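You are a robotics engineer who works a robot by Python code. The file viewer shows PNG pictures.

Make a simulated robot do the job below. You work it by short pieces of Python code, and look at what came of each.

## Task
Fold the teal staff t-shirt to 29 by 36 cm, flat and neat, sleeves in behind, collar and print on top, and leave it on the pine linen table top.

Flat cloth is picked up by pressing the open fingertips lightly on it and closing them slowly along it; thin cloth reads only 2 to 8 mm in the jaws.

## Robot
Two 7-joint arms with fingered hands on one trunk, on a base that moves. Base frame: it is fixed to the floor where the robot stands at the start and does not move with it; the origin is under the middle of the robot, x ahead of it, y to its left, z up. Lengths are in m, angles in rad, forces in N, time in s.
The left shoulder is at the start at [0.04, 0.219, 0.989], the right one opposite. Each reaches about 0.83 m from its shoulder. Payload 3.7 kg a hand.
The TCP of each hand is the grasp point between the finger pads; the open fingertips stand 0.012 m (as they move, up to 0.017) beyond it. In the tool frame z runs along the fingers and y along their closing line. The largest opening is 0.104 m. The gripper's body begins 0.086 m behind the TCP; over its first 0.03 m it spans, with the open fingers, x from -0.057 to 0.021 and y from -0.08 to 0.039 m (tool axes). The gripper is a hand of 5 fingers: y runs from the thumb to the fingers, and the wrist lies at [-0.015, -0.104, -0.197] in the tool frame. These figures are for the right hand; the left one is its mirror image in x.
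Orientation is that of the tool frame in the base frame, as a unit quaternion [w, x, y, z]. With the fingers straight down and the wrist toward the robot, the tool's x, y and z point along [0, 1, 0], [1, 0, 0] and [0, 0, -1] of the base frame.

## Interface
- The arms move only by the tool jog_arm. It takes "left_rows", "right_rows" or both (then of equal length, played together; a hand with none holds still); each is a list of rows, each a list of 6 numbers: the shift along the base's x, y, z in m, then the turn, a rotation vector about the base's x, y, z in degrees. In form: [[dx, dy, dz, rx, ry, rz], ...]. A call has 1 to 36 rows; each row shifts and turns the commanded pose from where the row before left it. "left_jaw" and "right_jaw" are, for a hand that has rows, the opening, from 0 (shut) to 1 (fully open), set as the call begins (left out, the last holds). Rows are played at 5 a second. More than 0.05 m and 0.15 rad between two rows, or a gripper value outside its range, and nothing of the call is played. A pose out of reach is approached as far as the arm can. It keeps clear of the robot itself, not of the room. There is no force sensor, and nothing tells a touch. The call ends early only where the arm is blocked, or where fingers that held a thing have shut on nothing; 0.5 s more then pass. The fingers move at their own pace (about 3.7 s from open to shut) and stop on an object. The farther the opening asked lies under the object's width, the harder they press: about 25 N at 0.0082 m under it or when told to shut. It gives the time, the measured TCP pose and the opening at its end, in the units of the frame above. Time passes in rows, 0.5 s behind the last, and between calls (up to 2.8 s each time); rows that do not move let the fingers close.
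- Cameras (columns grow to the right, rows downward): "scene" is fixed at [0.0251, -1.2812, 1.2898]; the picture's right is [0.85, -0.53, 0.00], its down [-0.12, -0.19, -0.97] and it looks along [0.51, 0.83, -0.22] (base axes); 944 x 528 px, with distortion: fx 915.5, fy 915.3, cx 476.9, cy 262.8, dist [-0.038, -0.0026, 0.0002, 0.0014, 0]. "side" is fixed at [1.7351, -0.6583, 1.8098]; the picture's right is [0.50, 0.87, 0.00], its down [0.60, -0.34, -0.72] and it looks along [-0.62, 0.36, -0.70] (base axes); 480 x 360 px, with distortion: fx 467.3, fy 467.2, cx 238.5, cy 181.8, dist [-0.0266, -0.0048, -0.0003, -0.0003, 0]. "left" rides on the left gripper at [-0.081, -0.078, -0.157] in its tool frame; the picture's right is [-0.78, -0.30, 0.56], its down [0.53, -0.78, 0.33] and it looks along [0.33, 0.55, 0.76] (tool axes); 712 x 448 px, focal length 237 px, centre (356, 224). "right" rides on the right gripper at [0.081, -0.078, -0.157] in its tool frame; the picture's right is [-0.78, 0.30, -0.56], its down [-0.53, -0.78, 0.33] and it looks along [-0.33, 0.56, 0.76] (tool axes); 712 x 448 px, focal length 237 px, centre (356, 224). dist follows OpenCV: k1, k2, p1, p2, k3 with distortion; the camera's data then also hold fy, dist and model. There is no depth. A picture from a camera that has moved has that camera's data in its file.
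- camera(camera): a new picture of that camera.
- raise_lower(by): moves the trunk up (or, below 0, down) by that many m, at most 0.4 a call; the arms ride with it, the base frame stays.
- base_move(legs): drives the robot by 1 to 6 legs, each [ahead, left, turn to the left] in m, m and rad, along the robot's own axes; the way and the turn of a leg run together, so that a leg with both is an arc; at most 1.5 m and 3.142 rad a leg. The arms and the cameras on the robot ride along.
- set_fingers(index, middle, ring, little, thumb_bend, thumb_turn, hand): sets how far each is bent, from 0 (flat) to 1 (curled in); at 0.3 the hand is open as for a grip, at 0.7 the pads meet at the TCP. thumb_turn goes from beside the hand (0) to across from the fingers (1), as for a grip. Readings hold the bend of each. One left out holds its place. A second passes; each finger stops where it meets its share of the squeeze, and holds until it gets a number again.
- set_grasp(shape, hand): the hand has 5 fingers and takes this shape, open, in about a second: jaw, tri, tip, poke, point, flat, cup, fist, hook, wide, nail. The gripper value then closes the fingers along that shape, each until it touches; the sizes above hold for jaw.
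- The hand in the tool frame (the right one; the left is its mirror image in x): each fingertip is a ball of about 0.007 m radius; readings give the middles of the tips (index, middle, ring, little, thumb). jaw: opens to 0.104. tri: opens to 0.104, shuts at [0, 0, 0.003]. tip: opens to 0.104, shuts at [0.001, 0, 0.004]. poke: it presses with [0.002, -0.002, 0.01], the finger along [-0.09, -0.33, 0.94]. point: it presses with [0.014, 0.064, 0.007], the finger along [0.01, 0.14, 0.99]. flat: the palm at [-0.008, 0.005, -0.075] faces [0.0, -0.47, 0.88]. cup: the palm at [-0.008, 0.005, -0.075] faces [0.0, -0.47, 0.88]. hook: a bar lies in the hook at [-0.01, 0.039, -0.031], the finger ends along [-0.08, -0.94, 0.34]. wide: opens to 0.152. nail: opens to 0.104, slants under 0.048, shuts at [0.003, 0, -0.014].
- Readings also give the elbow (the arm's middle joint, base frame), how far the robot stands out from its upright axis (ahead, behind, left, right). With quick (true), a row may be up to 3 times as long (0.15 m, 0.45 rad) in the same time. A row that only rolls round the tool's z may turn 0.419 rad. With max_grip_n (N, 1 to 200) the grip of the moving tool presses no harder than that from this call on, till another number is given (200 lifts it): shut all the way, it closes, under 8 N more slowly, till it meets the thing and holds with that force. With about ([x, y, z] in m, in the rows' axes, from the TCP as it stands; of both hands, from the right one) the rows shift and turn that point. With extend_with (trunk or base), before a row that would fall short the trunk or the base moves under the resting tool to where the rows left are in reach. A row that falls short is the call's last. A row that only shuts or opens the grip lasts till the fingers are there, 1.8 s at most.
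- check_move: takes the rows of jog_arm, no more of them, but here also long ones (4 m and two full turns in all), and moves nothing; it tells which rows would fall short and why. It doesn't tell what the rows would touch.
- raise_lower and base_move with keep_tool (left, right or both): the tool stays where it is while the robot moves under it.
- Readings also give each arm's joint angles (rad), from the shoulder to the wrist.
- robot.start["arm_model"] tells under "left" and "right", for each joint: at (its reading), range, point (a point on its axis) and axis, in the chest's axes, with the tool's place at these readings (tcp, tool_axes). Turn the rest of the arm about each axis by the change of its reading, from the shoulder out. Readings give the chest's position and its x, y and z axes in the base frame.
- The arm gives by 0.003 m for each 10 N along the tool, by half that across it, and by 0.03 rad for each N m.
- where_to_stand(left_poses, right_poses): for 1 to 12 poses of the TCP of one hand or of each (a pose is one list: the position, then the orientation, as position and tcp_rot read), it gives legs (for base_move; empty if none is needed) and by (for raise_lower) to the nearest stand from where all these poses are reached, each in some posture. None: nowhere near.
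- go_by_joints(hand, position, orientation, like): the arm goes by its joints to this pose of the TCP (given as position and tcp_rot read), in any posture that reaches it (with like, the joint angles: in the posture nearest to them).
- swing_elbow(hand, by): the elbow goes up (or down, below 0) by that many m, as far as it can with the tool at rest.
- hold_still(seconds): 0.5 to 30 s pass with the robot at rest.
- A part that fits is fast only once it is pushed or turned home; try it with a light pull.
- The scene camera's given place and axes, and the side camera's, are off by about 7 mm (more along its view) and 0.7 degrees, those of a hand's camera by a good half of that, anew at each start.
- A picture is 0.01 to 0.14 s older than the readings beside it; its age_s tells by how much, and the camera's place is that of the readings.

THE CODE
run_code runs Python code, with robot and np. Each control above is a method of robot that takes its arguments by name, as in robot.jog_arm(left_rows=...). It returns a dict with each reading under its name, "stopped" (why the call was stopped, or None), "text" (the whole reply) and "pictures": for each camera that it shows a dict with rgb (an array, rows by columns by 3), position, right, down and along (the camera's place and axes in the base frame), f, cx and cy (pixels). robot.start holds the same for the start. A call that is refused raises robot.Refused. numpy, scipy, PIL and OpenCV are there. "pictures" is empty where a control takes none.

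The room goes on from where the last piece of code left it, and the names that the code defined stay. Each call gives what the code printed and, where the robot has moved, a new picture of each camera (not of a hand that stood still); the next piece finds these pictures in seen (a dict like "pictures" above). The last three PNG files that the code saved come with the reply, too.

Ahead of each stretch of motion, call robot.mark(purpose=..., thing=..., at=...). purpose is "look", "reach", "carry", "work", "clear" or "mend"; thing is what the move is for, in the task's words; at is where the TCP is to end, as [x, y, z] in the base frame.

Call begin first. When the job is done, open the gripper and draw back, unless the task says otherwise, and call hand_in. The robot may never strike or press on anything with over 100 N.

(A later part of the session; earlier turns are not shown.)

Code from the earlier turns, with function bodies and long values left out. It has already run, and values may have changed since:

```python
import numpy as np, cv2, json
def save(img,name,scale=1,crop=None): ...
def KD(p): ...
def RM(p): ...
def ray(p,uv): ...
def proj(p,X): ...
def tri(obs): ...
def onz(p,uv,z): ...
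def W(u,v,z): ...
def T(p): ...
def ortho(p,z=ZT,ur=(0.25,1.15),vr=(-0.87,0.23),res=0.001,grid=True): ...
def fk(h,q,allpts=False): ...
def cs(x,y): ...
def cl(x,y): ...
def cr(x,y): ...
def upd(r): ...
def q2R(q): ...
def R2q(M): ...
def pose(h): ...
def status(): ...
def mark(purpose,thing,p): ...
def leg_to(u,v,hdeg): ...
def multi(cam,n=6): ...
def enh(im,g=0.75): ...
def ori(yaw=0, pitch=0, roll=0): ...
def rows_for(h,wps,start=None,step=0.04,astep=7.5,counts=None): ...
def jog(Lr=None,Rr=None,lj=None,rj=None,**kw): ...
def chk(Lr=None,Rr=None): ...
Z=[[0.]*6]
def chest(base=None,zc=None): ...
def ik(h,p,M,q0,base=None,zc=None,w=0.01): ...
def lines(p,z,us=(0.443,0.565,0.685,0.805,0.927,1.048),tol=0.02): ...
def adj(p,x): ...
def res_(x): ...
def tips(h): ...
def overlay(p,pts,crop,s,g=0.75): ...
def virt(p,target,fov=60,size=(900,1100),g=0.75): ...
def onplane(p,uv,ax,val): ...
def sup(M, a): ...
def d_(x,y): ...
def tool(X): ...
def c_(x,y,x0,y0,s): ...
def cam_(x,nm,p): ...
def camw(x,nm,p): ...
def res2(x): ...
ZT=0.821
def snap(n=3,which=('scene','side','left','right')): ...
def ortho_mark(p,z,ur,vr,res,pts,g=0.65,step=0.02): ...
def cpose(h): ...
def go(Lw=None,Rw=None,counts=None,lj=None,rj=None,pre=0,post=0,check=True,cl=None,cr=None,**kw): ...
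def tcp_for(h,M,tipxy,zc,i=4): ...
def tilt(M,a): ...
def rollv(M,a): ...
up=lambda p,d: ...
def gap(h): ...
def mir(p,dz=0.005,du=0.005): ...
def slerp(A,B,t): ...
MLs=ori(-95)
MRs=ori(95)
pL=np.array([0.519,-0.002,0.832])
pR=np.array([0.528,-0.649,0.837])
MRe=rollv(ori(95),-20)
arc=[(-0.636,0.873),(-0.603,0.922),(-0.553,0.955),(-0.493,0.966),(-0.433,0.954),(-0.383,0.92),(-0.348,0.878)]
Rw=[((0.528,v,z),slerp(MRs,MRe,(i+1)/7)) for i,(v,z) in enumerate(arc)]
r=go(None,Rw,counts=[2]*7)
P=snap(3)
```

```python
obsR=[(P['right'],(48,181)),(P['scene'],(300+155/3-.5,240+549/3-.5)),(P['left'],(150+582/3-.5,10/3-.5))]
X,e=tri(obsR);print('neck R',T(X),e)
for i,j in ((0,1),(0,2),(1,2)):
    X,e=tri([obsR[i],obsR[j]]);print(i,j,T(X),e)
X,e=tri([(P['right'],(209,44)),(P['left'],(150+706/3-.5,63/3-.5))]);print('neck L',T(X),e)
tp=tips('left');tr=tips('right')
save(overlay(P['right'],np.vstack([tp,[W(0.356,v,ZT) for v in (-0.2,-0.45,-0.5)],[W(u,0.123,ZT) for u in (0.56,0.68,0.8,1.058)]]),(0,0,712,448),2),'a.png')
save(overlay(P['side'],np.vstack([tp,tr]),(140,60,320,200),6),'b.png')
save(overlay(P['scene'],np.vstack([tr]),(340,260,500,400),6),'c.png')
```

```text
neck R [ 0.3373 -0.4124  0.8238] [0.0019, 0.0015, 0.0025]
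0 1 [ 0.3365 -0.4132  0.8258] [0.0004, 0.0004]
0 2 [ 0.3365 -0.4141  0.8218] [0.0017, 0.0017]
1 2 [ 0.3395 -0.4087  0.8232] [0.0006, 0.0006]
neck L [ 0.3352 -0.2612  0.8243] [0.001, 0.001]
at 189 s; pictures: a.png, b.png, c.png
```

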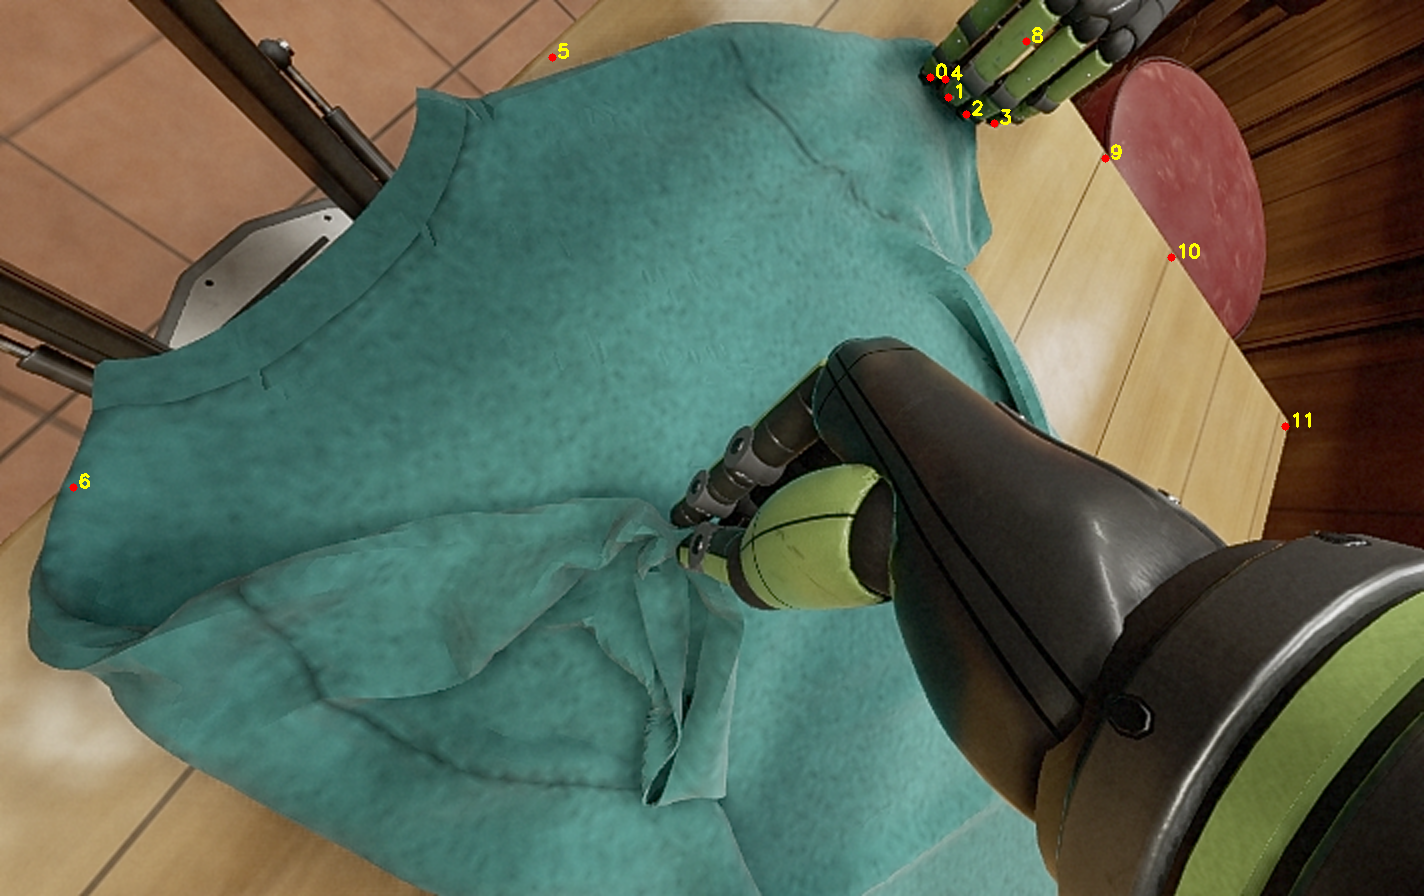

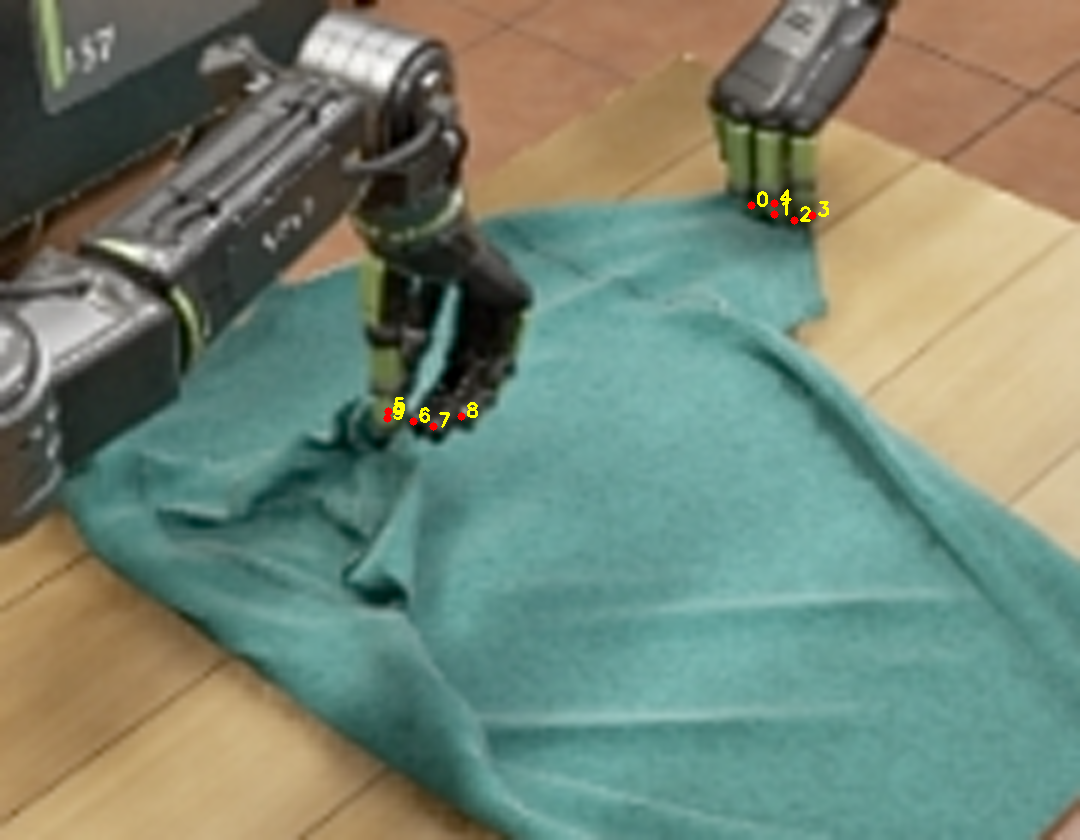

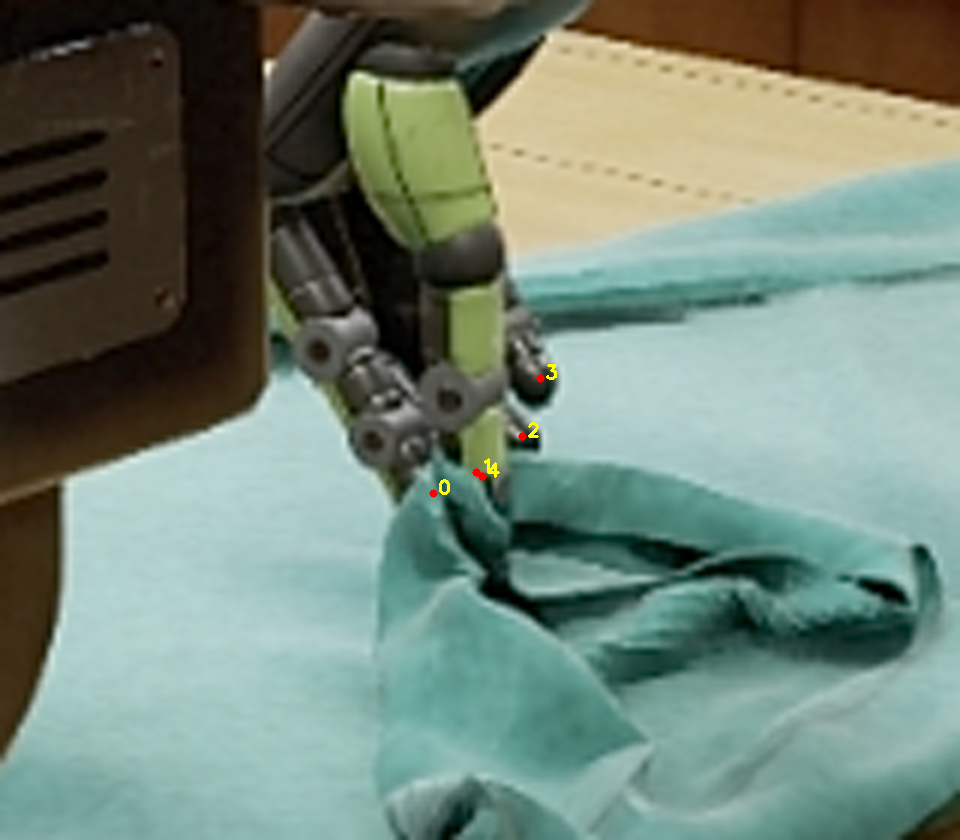

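```python
mark('work','teal staff t-shirt (fold the right sleeve in)',(0.515,-0.303,0.858))
r=go(None,[((0.521,-0.325,0.87),MRe),((0.515,-0.303,0.86),MRe)],counts=[2,2])
print(gap('left'),gap('right'))
P=snap(3)
def om(p,z,ur,vr,res,lines=(-0.192,-0.482),g=0.65,ul=()):
    im=enh(ortho(p,z,ur,vr,res,False),g);ov=im.copy()
    for u in np.arange(np.ceil(ur[0]/.05)*.05,ur[1],.05):
        rr=int(round((ur[1]-u)/res));cv2.line(ov,(0,rr),(im.shape[1],rr),(255,255,255),1)
    for v in np.arange(np.ceil(vr[0]/.05)*.05,vr[1],.05):
        c=int(round((vr[1]-v)/res));cv2.line(ov,(c,0),(c,im.shape[0]),(255,255,255),1)
    im=cv2.addWeighted(im,0.75,ov,0.25,0)
    for u in np.arange(np.ceil(ur[0]/.05)*.05,ur[1],.05): cv2.putText(im,'%.2f'%u,(2,int(round((ur[1]-u)/res))+4),0,0.45,(200,0,0),1)
    for v in np.arange(np.ceil(vr[0]/.05)*.05,vr[1],.05): cv2.putText(im,'%.2f'%v,(int(round((vr[1]-v)/res))-24,14),0,0.45,(200,0,0),1)
    for v in lines:
        c=int(round((vr[1]-v)/res));cv2.line(im,(c,20),(c,im.shape[0]),(255,0,0),1)
    for u in ul:
        c=int(round((ur[1]-u)/res));cv2.line(im,(40,c),(im.shape[1],c),(255,0,0),1)
    return im
save(np.hstack([om(P['side'],ZT+0.006,(0.30,1.06),(-0.60,0.02),0.0008),om(P['scene'],ZT+0.006,(0.30,1.06),(-0.60,-0.2),0.0008)]),'a.png')
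save(enh(P['scene']['rgb'],0.75),'c.png',3,(300,240,700,460))
```

```text
4 rows: every row is in reach
left [ 0.518 -0.003  0.832] z [ 0. -0. -1.] y [-0.09 -1.    0.  ] w 0.0 q [1.885, 1.667, -2.173, 2.077, 2.059, -1.173, -1.442] elb [0.28 0.2  1.1 ]
right [ 0.516 -0.303  0.858] z [-0.   -0.34 -0.94] y [-0.09  0.94 -0.34] w 0.0 q [1.417, 0.274, -1.569, 2.107, 1.398, -1.312, 0.188] elb [ 0.6  -0.62  1.07]
t 189.9 base [ 0.2484 -0.334 ] 0.2 chest [ 0.2489 -0.3348  1.1173] [-0.355, 0.116]
(0.015, 0.0137) (0.0125, 0.0146)
at 192 s; pictures: scene, right, side, a.png, c.png
```

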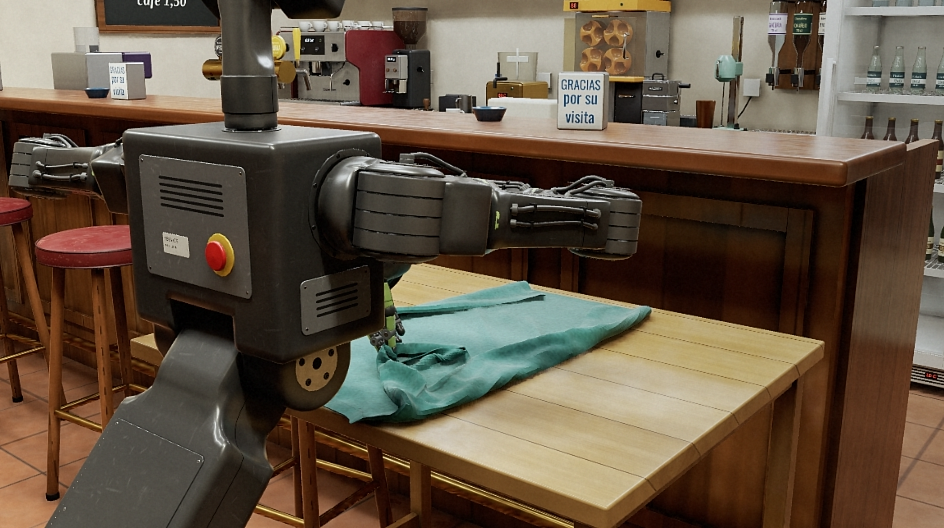

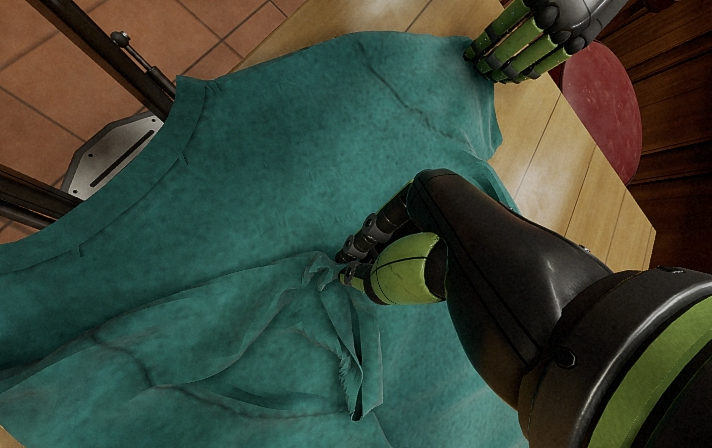

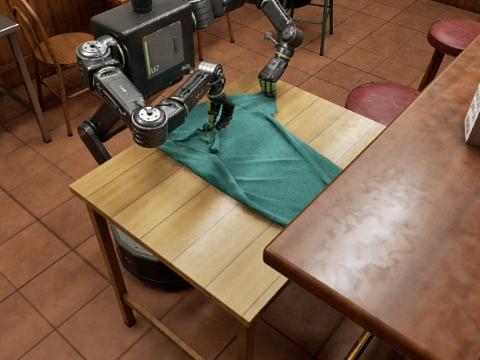

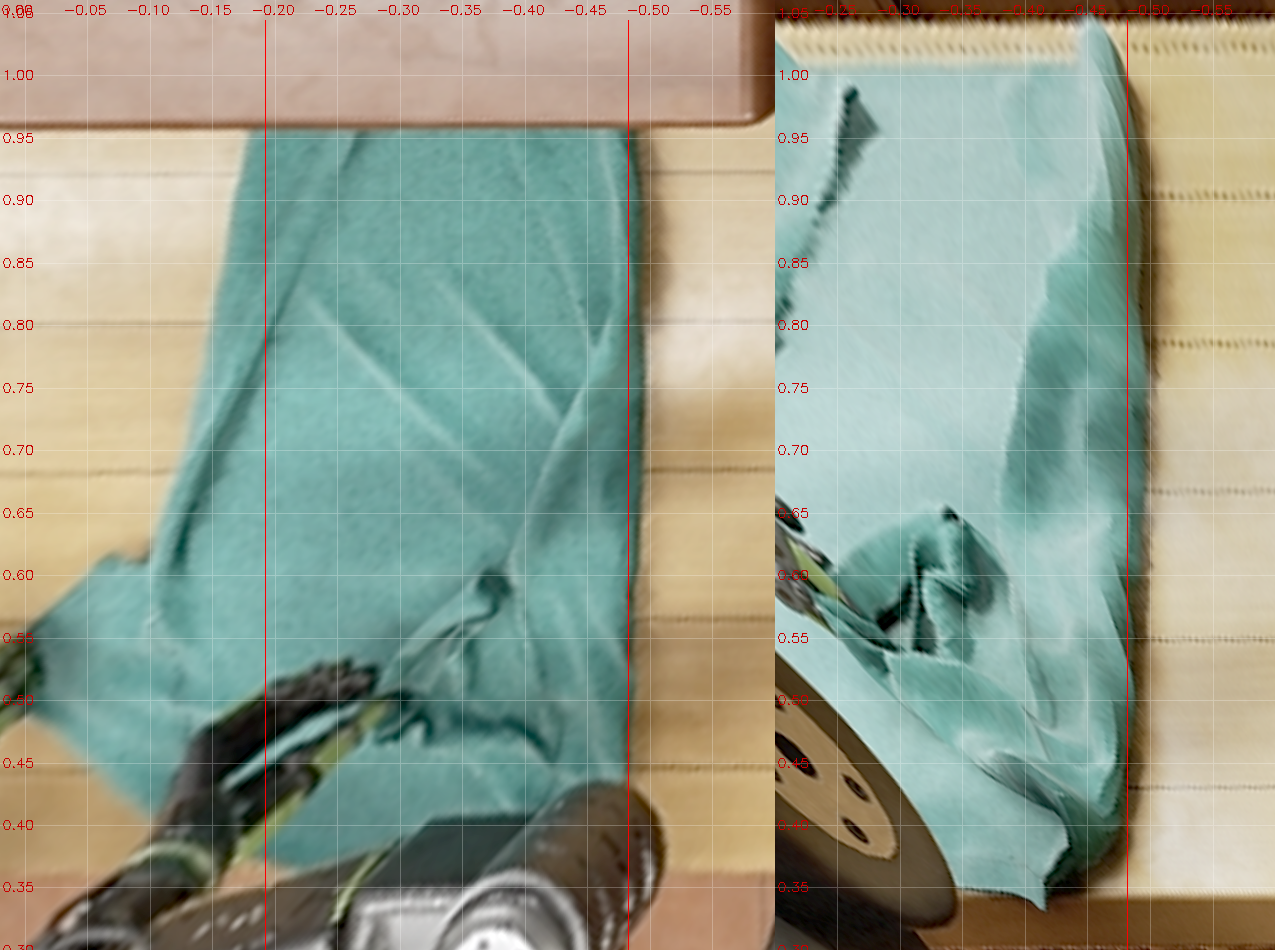

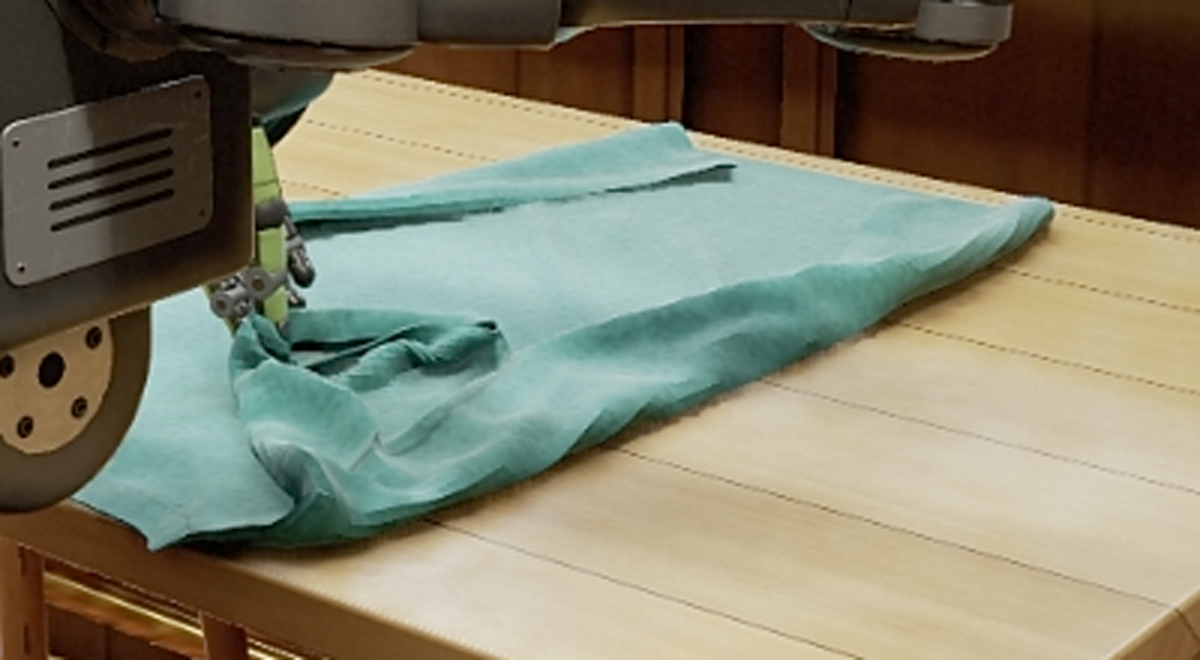

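```python
mark('clear','teal staff t-shirt (right sleeve)',(0.70,-0.48,0.96))
Rw=[((0.517,-0.289,0.853),rollv(ori(95),-8)),((0.522,-0.272,0.851),ori(95)),((0.53,-0.25,0.853),ori(95)),((0.545,-0.25,0.895),ori(93)),((0.61,-0.35,0.95),tilt(ori(88),4)),((0.70,-0.48,0.96),tilt(ori(80),10))]
r=go(None,Rw,counts=[4,3,2,2,3,4],rj=0.33)
P=snap(3)
save(np.hstack([om(P['side'],ZT+0.006,(0.30,1.06),(-0.60,0.02),0.0008),om(P['right'],ZT+0.006,(0.30,1.06),(-0.60,-0.1),0.0008)]),'a.png')
save(enh(P['right']['rgb'],0.65),'b.png',2)
save(enh(P['scene']['rgb'],0.75),'c.png',3,(300,240,700,460))
```

```text
18 rows: every row is in reach
left [ 0.518 -0.003  0.832] z [ 0. -0. -1.] y [-0.09 -1.    0.  ] w 0.0 q [1.885, 1.669, -2.175, 2.073, 2.061, -1.173, -1.447] elb [0.28 0.2  1.1 ]
right [ 0.702 -0.48   0.958] z [ 0.17 -0.   -0.99] y [0.17 0.98 0.03] w 0.0342 q [1.382, 0.976, -1.216, 1.946, 1.707, -1.119, -0.522] elb [ 0.48 -0.81  1.09]
t 196.4 base [ 0.2484 -0.334 ] 0.2 chest [ 0.2488 -0.3357  1.1179] [-0.355, 0.116]
at 196 s; pictures: scene, right, side, a.png, b.png, c.png
```

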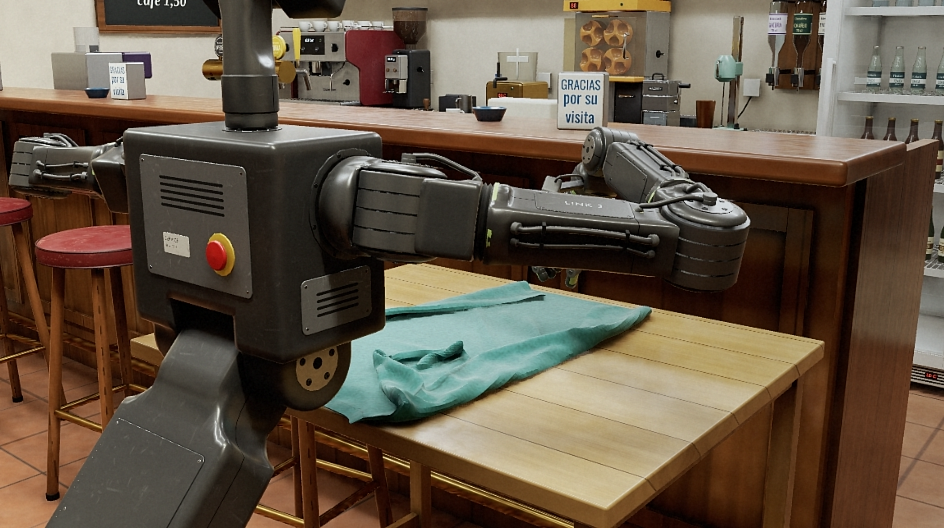

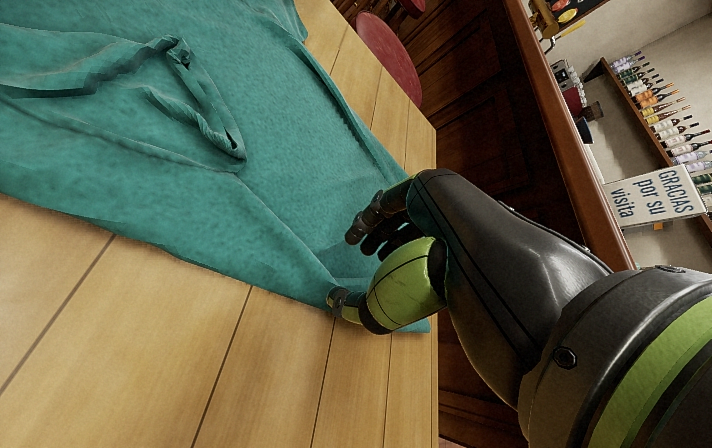

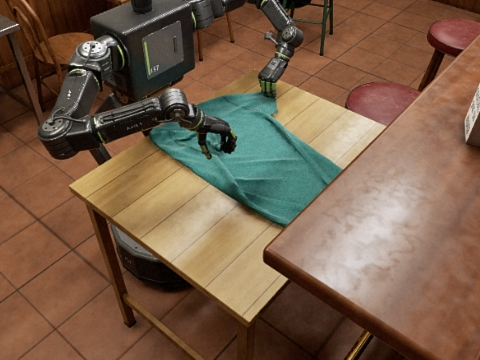

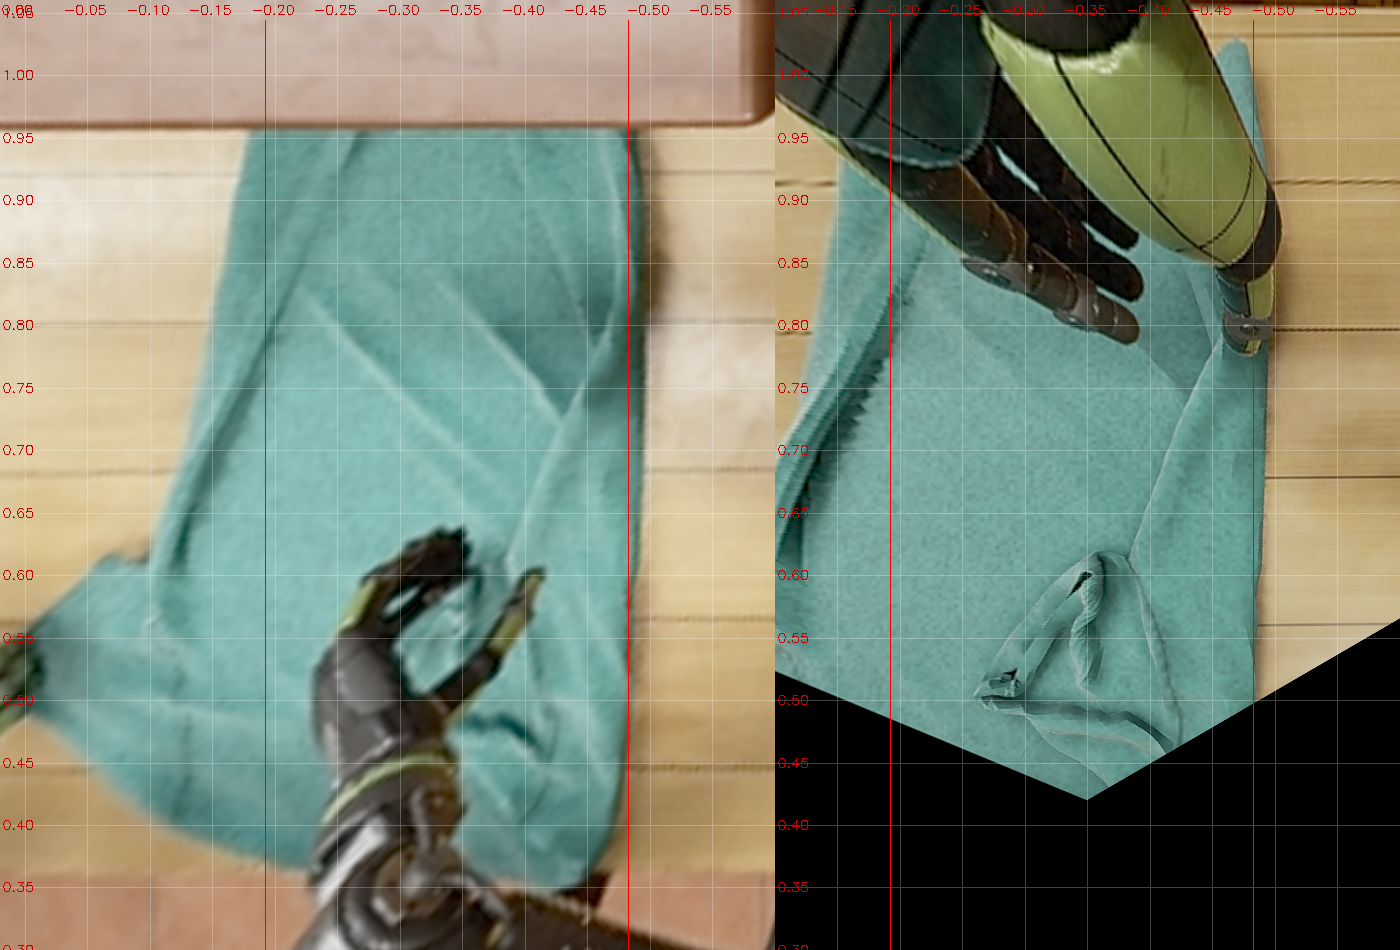

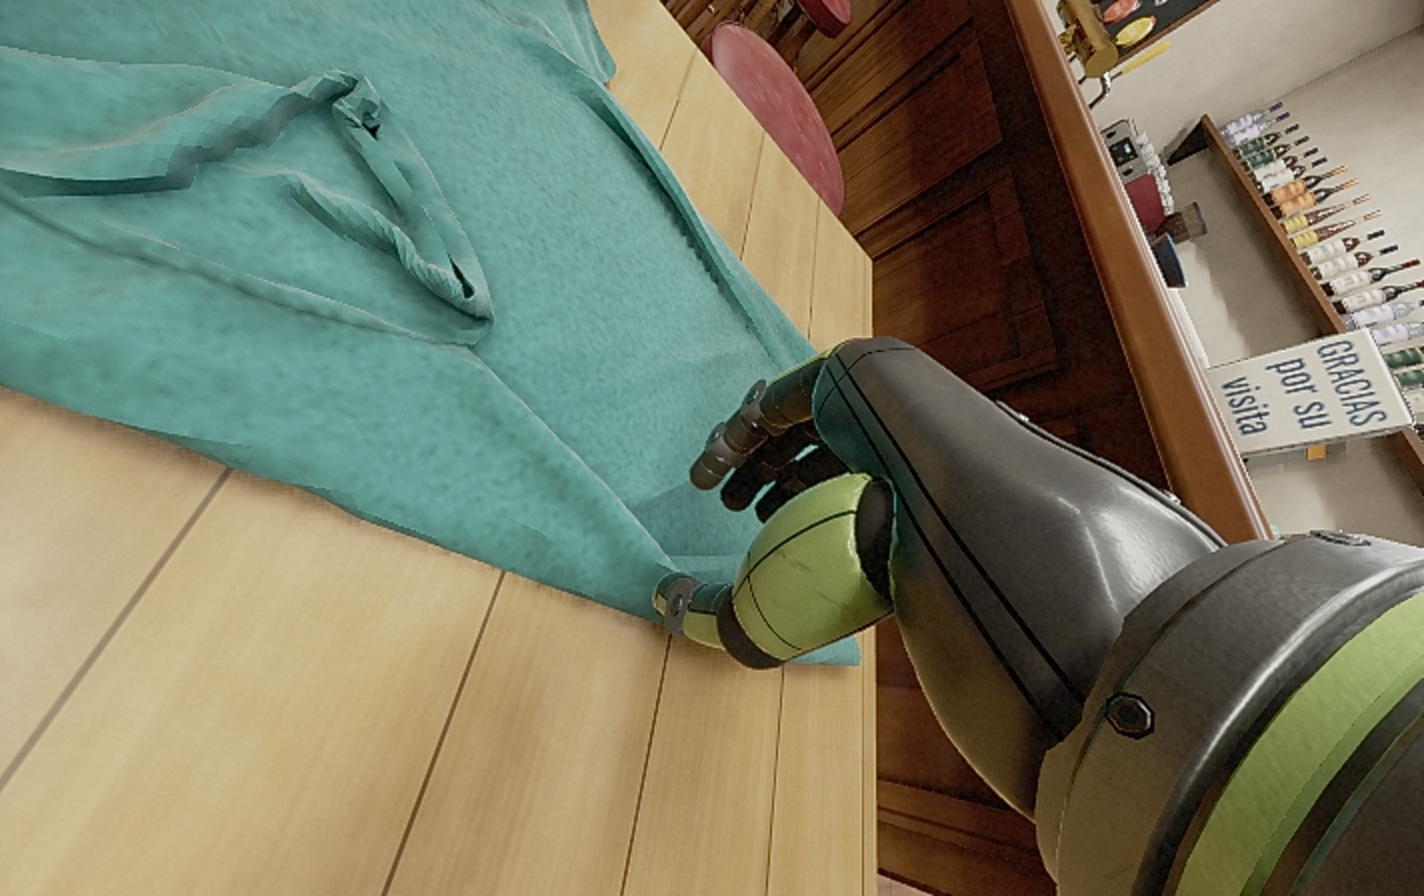

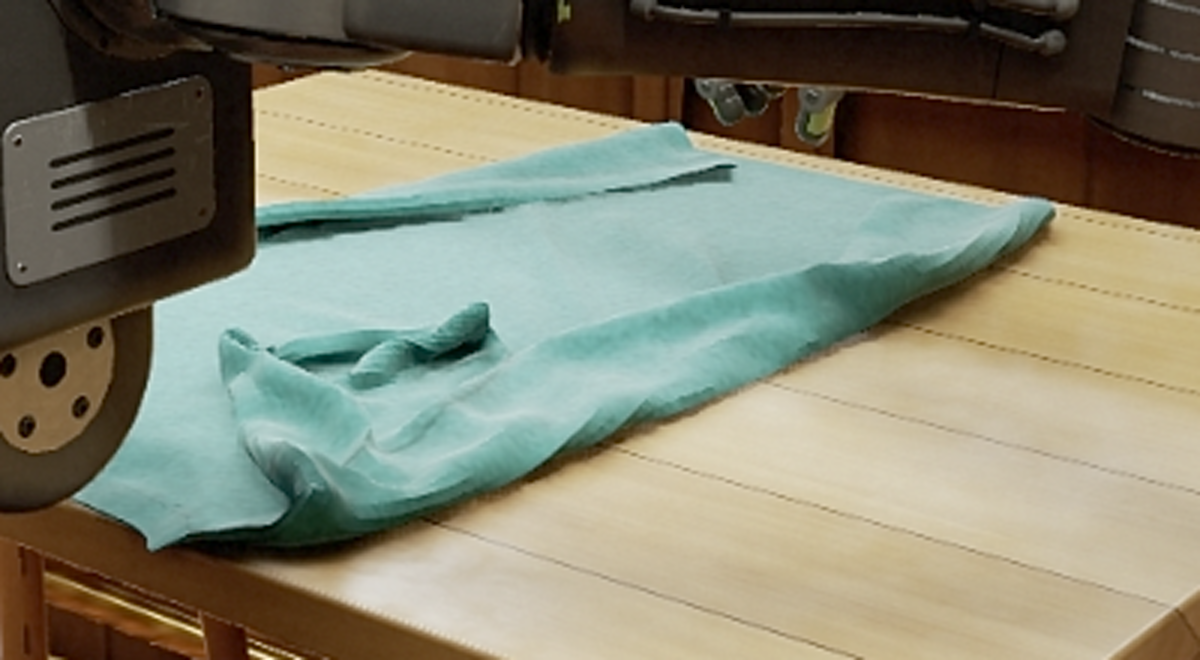

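```python
MLe=rollv(ori(-95),20)
arc=[(0.519,-0.016,0.875),(0.518,-0.052,0.932),(0.517,-0.112,0.972),(0.515,-0.187,0.985),(0.513,-0.262,0.972),(0.511,-0.325,0.934),(0.509,-0.368,0.89),(0.508,-0.388,0.872)]
Lw=[(p,slerp(MLs,MLe,min(1,(i+1)/7))) for i,p in enumerate(arc)]
mark('work','teal staff t-shirt (fold the left sleeve in)',(0.506,-0.405,0.862))
r=go(Lw,[((0.79,-0.49,0.95),tilt(ori(80),10))],cl=[2,2,2,2,2,2,2,2],cr=[8])
print(gap('left'))
P=snap(3)
save(np.hstack([om(P['side'],ZT+0.006,(0.30,1.06),(-0.60,-0.08),0.0008),om(P['left'],ZT+0.012,(0.30,1.06),(-0.60,-0.08),0.0008)]),'a.png')
save(om(P['right'],ZT+0.012,(0.50,1.06),(-0.60,-0.08),0.0006),'b.png')
save(enh(P['scene']['rgb'],0.75),'c.png',3,(300,240,700,460))
```

```text
16 rows: every row is in reach
left [ 0.508 -0.389  0.871] z [ 0.    0.34 -0.94] y [-0.09 -0.94 -0.34] w 0.0 q [1.929, 0.099, -1.96, 2.086, 1.679, -0.806, 0.25] elb [ 0.59 -0.1   1.22]
right [ 0.791 -0.49   0.947] z [ 0.17 -0.   -0.98] y [0.17 0.98 0.03] w 0.0342 q [1.381, 0.794, -1.203, 1.55, 1.742, -1.175, -0.761] elb [ 0.52 -0.77  1.08]
t 200.8 base [ 0.2484 -0.334 ] 0.2 chest [ 0.2504 -0.3378  1.1179] [-0.355, 0.116]
(0.015, 0.0137)
at 201 s; pictures: scene, right, left, side, a.png, b.png, c.png
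```

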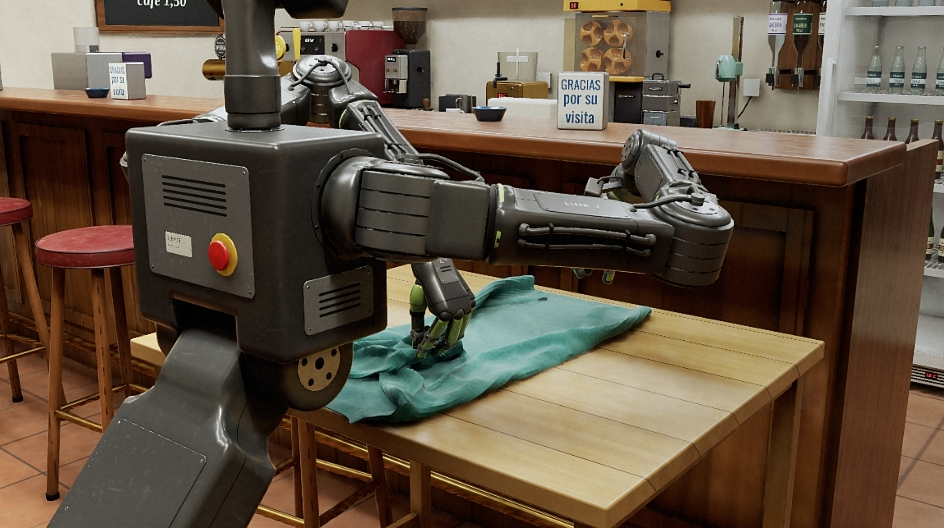

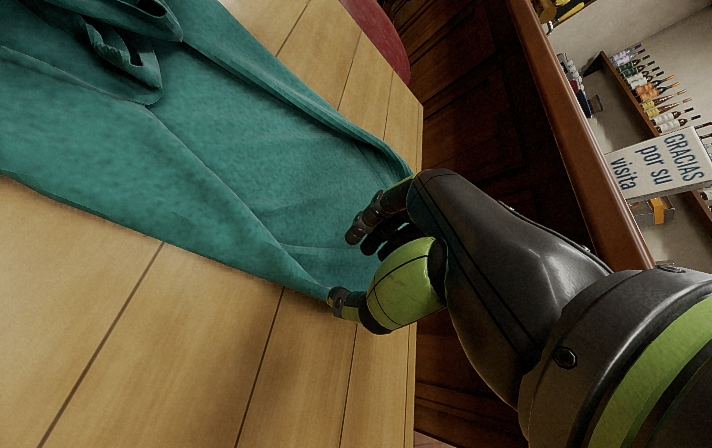

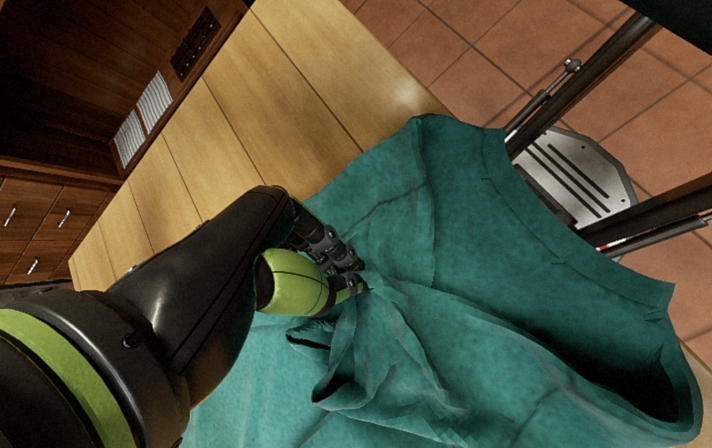

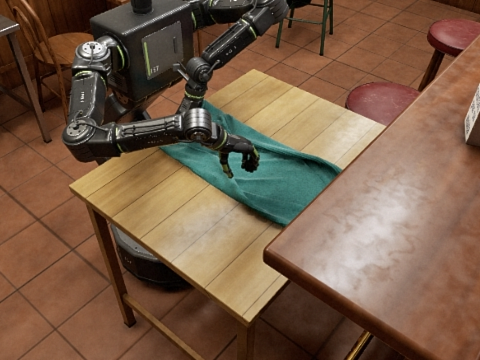

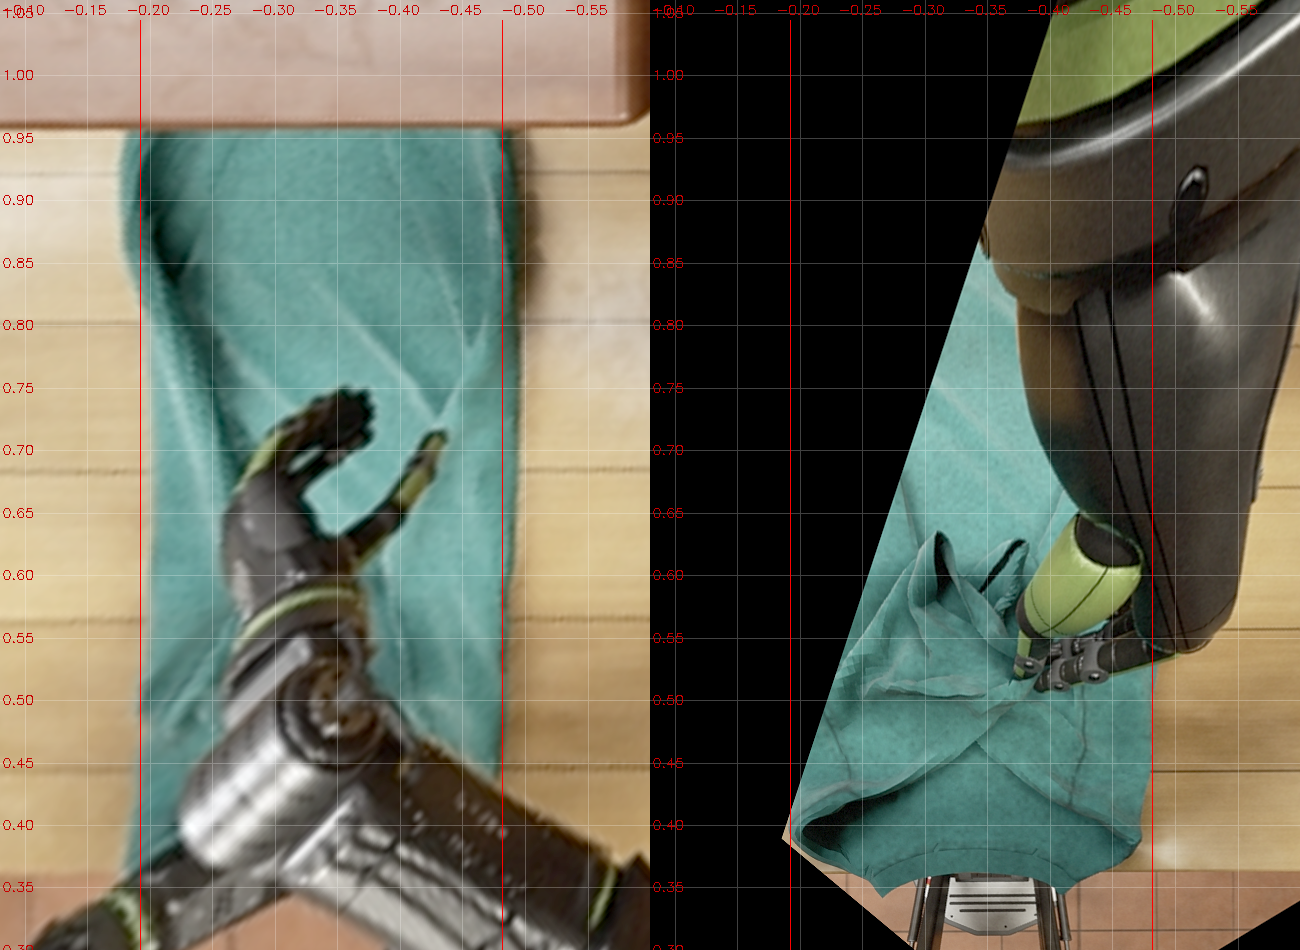

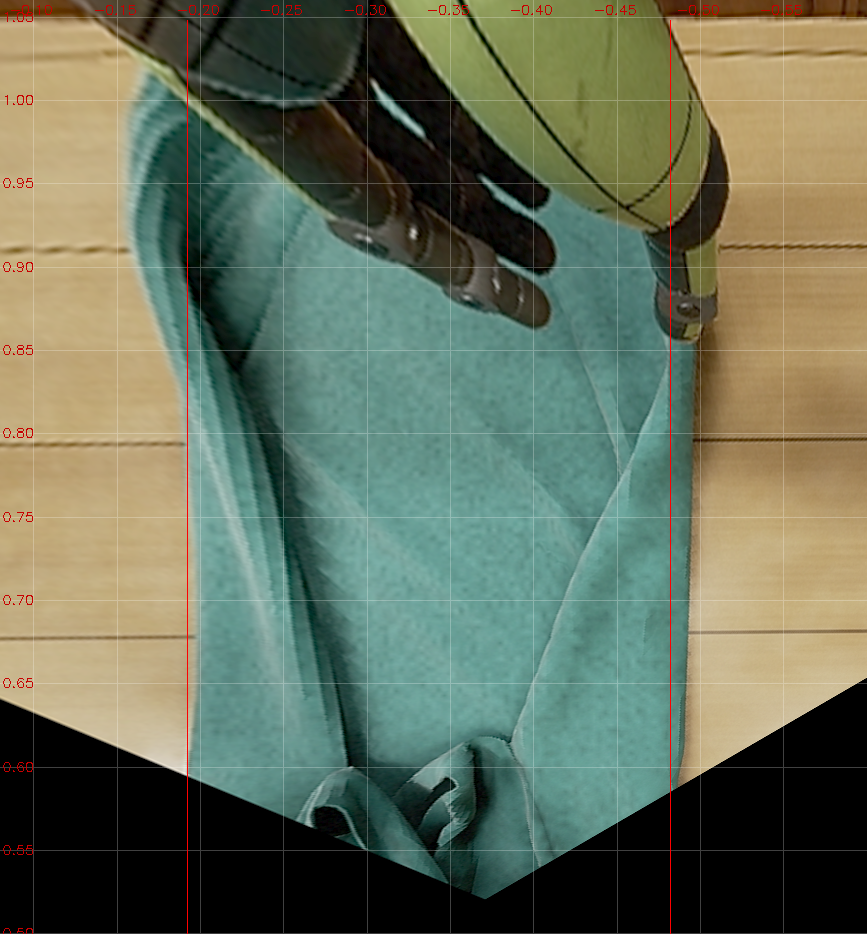

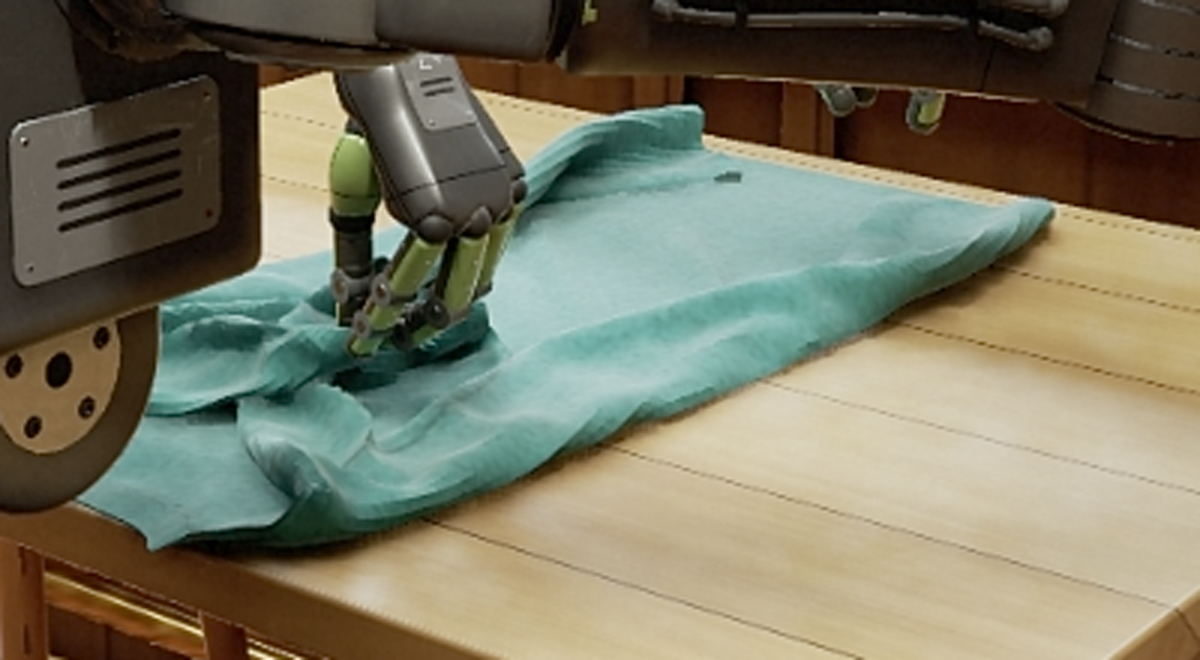

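```python
mark('clear','teal staff t-shirt (left sleeve)',(0.90,-0.24,0.93))
MLc=tilt(ori(-73),24);MRc=tilt(ori(73),24)
Lw=[((0.51,-0.393,0.862),rollv(ori(-95),9)),((0.513,-0.405,0.86),ori(-95)),((0.518,-0.416,0.868),ori(-95)),((0.535,-0.41,0.91),ori(-93)),((0.62,-0.31,0.95),tilt(ori(-88),5)),((0.78,-0.23,0.95),tilt(ori(-79),15)),((0.90,-0.23,0.93),MLc)]
Rw=[((0.79,-0.49,0.95),tilt(ori(80),10)),((0.90,-0.45,0.935),MRc)]
r=go(Lw,Rw,cl=[3,3,2,2,4,4,3],cr=[15,6],lj=0.33)
P=snap(3)
save(np.hstack([om(P['side'],ZT+0.006,(0.30,1.06),(-0.60,-0.08),0.0008)]),'a.png')
save(np.vstack([enh(P['left']['rgb'],0.6),enh(P['right']['rgb'],0.6)]),'b.png',1.5)
save(enh(P['scene']['rgb'],0.75),'c.png',3,(300,240,700,460))
```

```text
21 rows: every row is in reach
left [ 0.899 -0.231  0.928] z [ 0.41  0.   -0.91] y [ 0.27 -0.96  0.11] w 0.0353 q [1.669, 0.574, -1.785, 1.276, 1.943, -0.611, -0.873] elb [0.56 0.04 1.14]
right [ 0.901 -0.45   0.932] z [ 0.4   0.   -0.91] y [0.27 0.96 0.12] w 0.0342 q [1.356, 0.583, -1.223, 1.274, 1.548, -0.904, -0.827] elb [ 0.56 -0.71  1.07]
t 206.8 base [ 0.2484 -0.334 ] 0.2 chest [ 0.2518 -0.3366  1.1172] [-0.355, 0.116]
at 207 s; pictures: scene, right, left, side, a.png, b.png, c.png
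```

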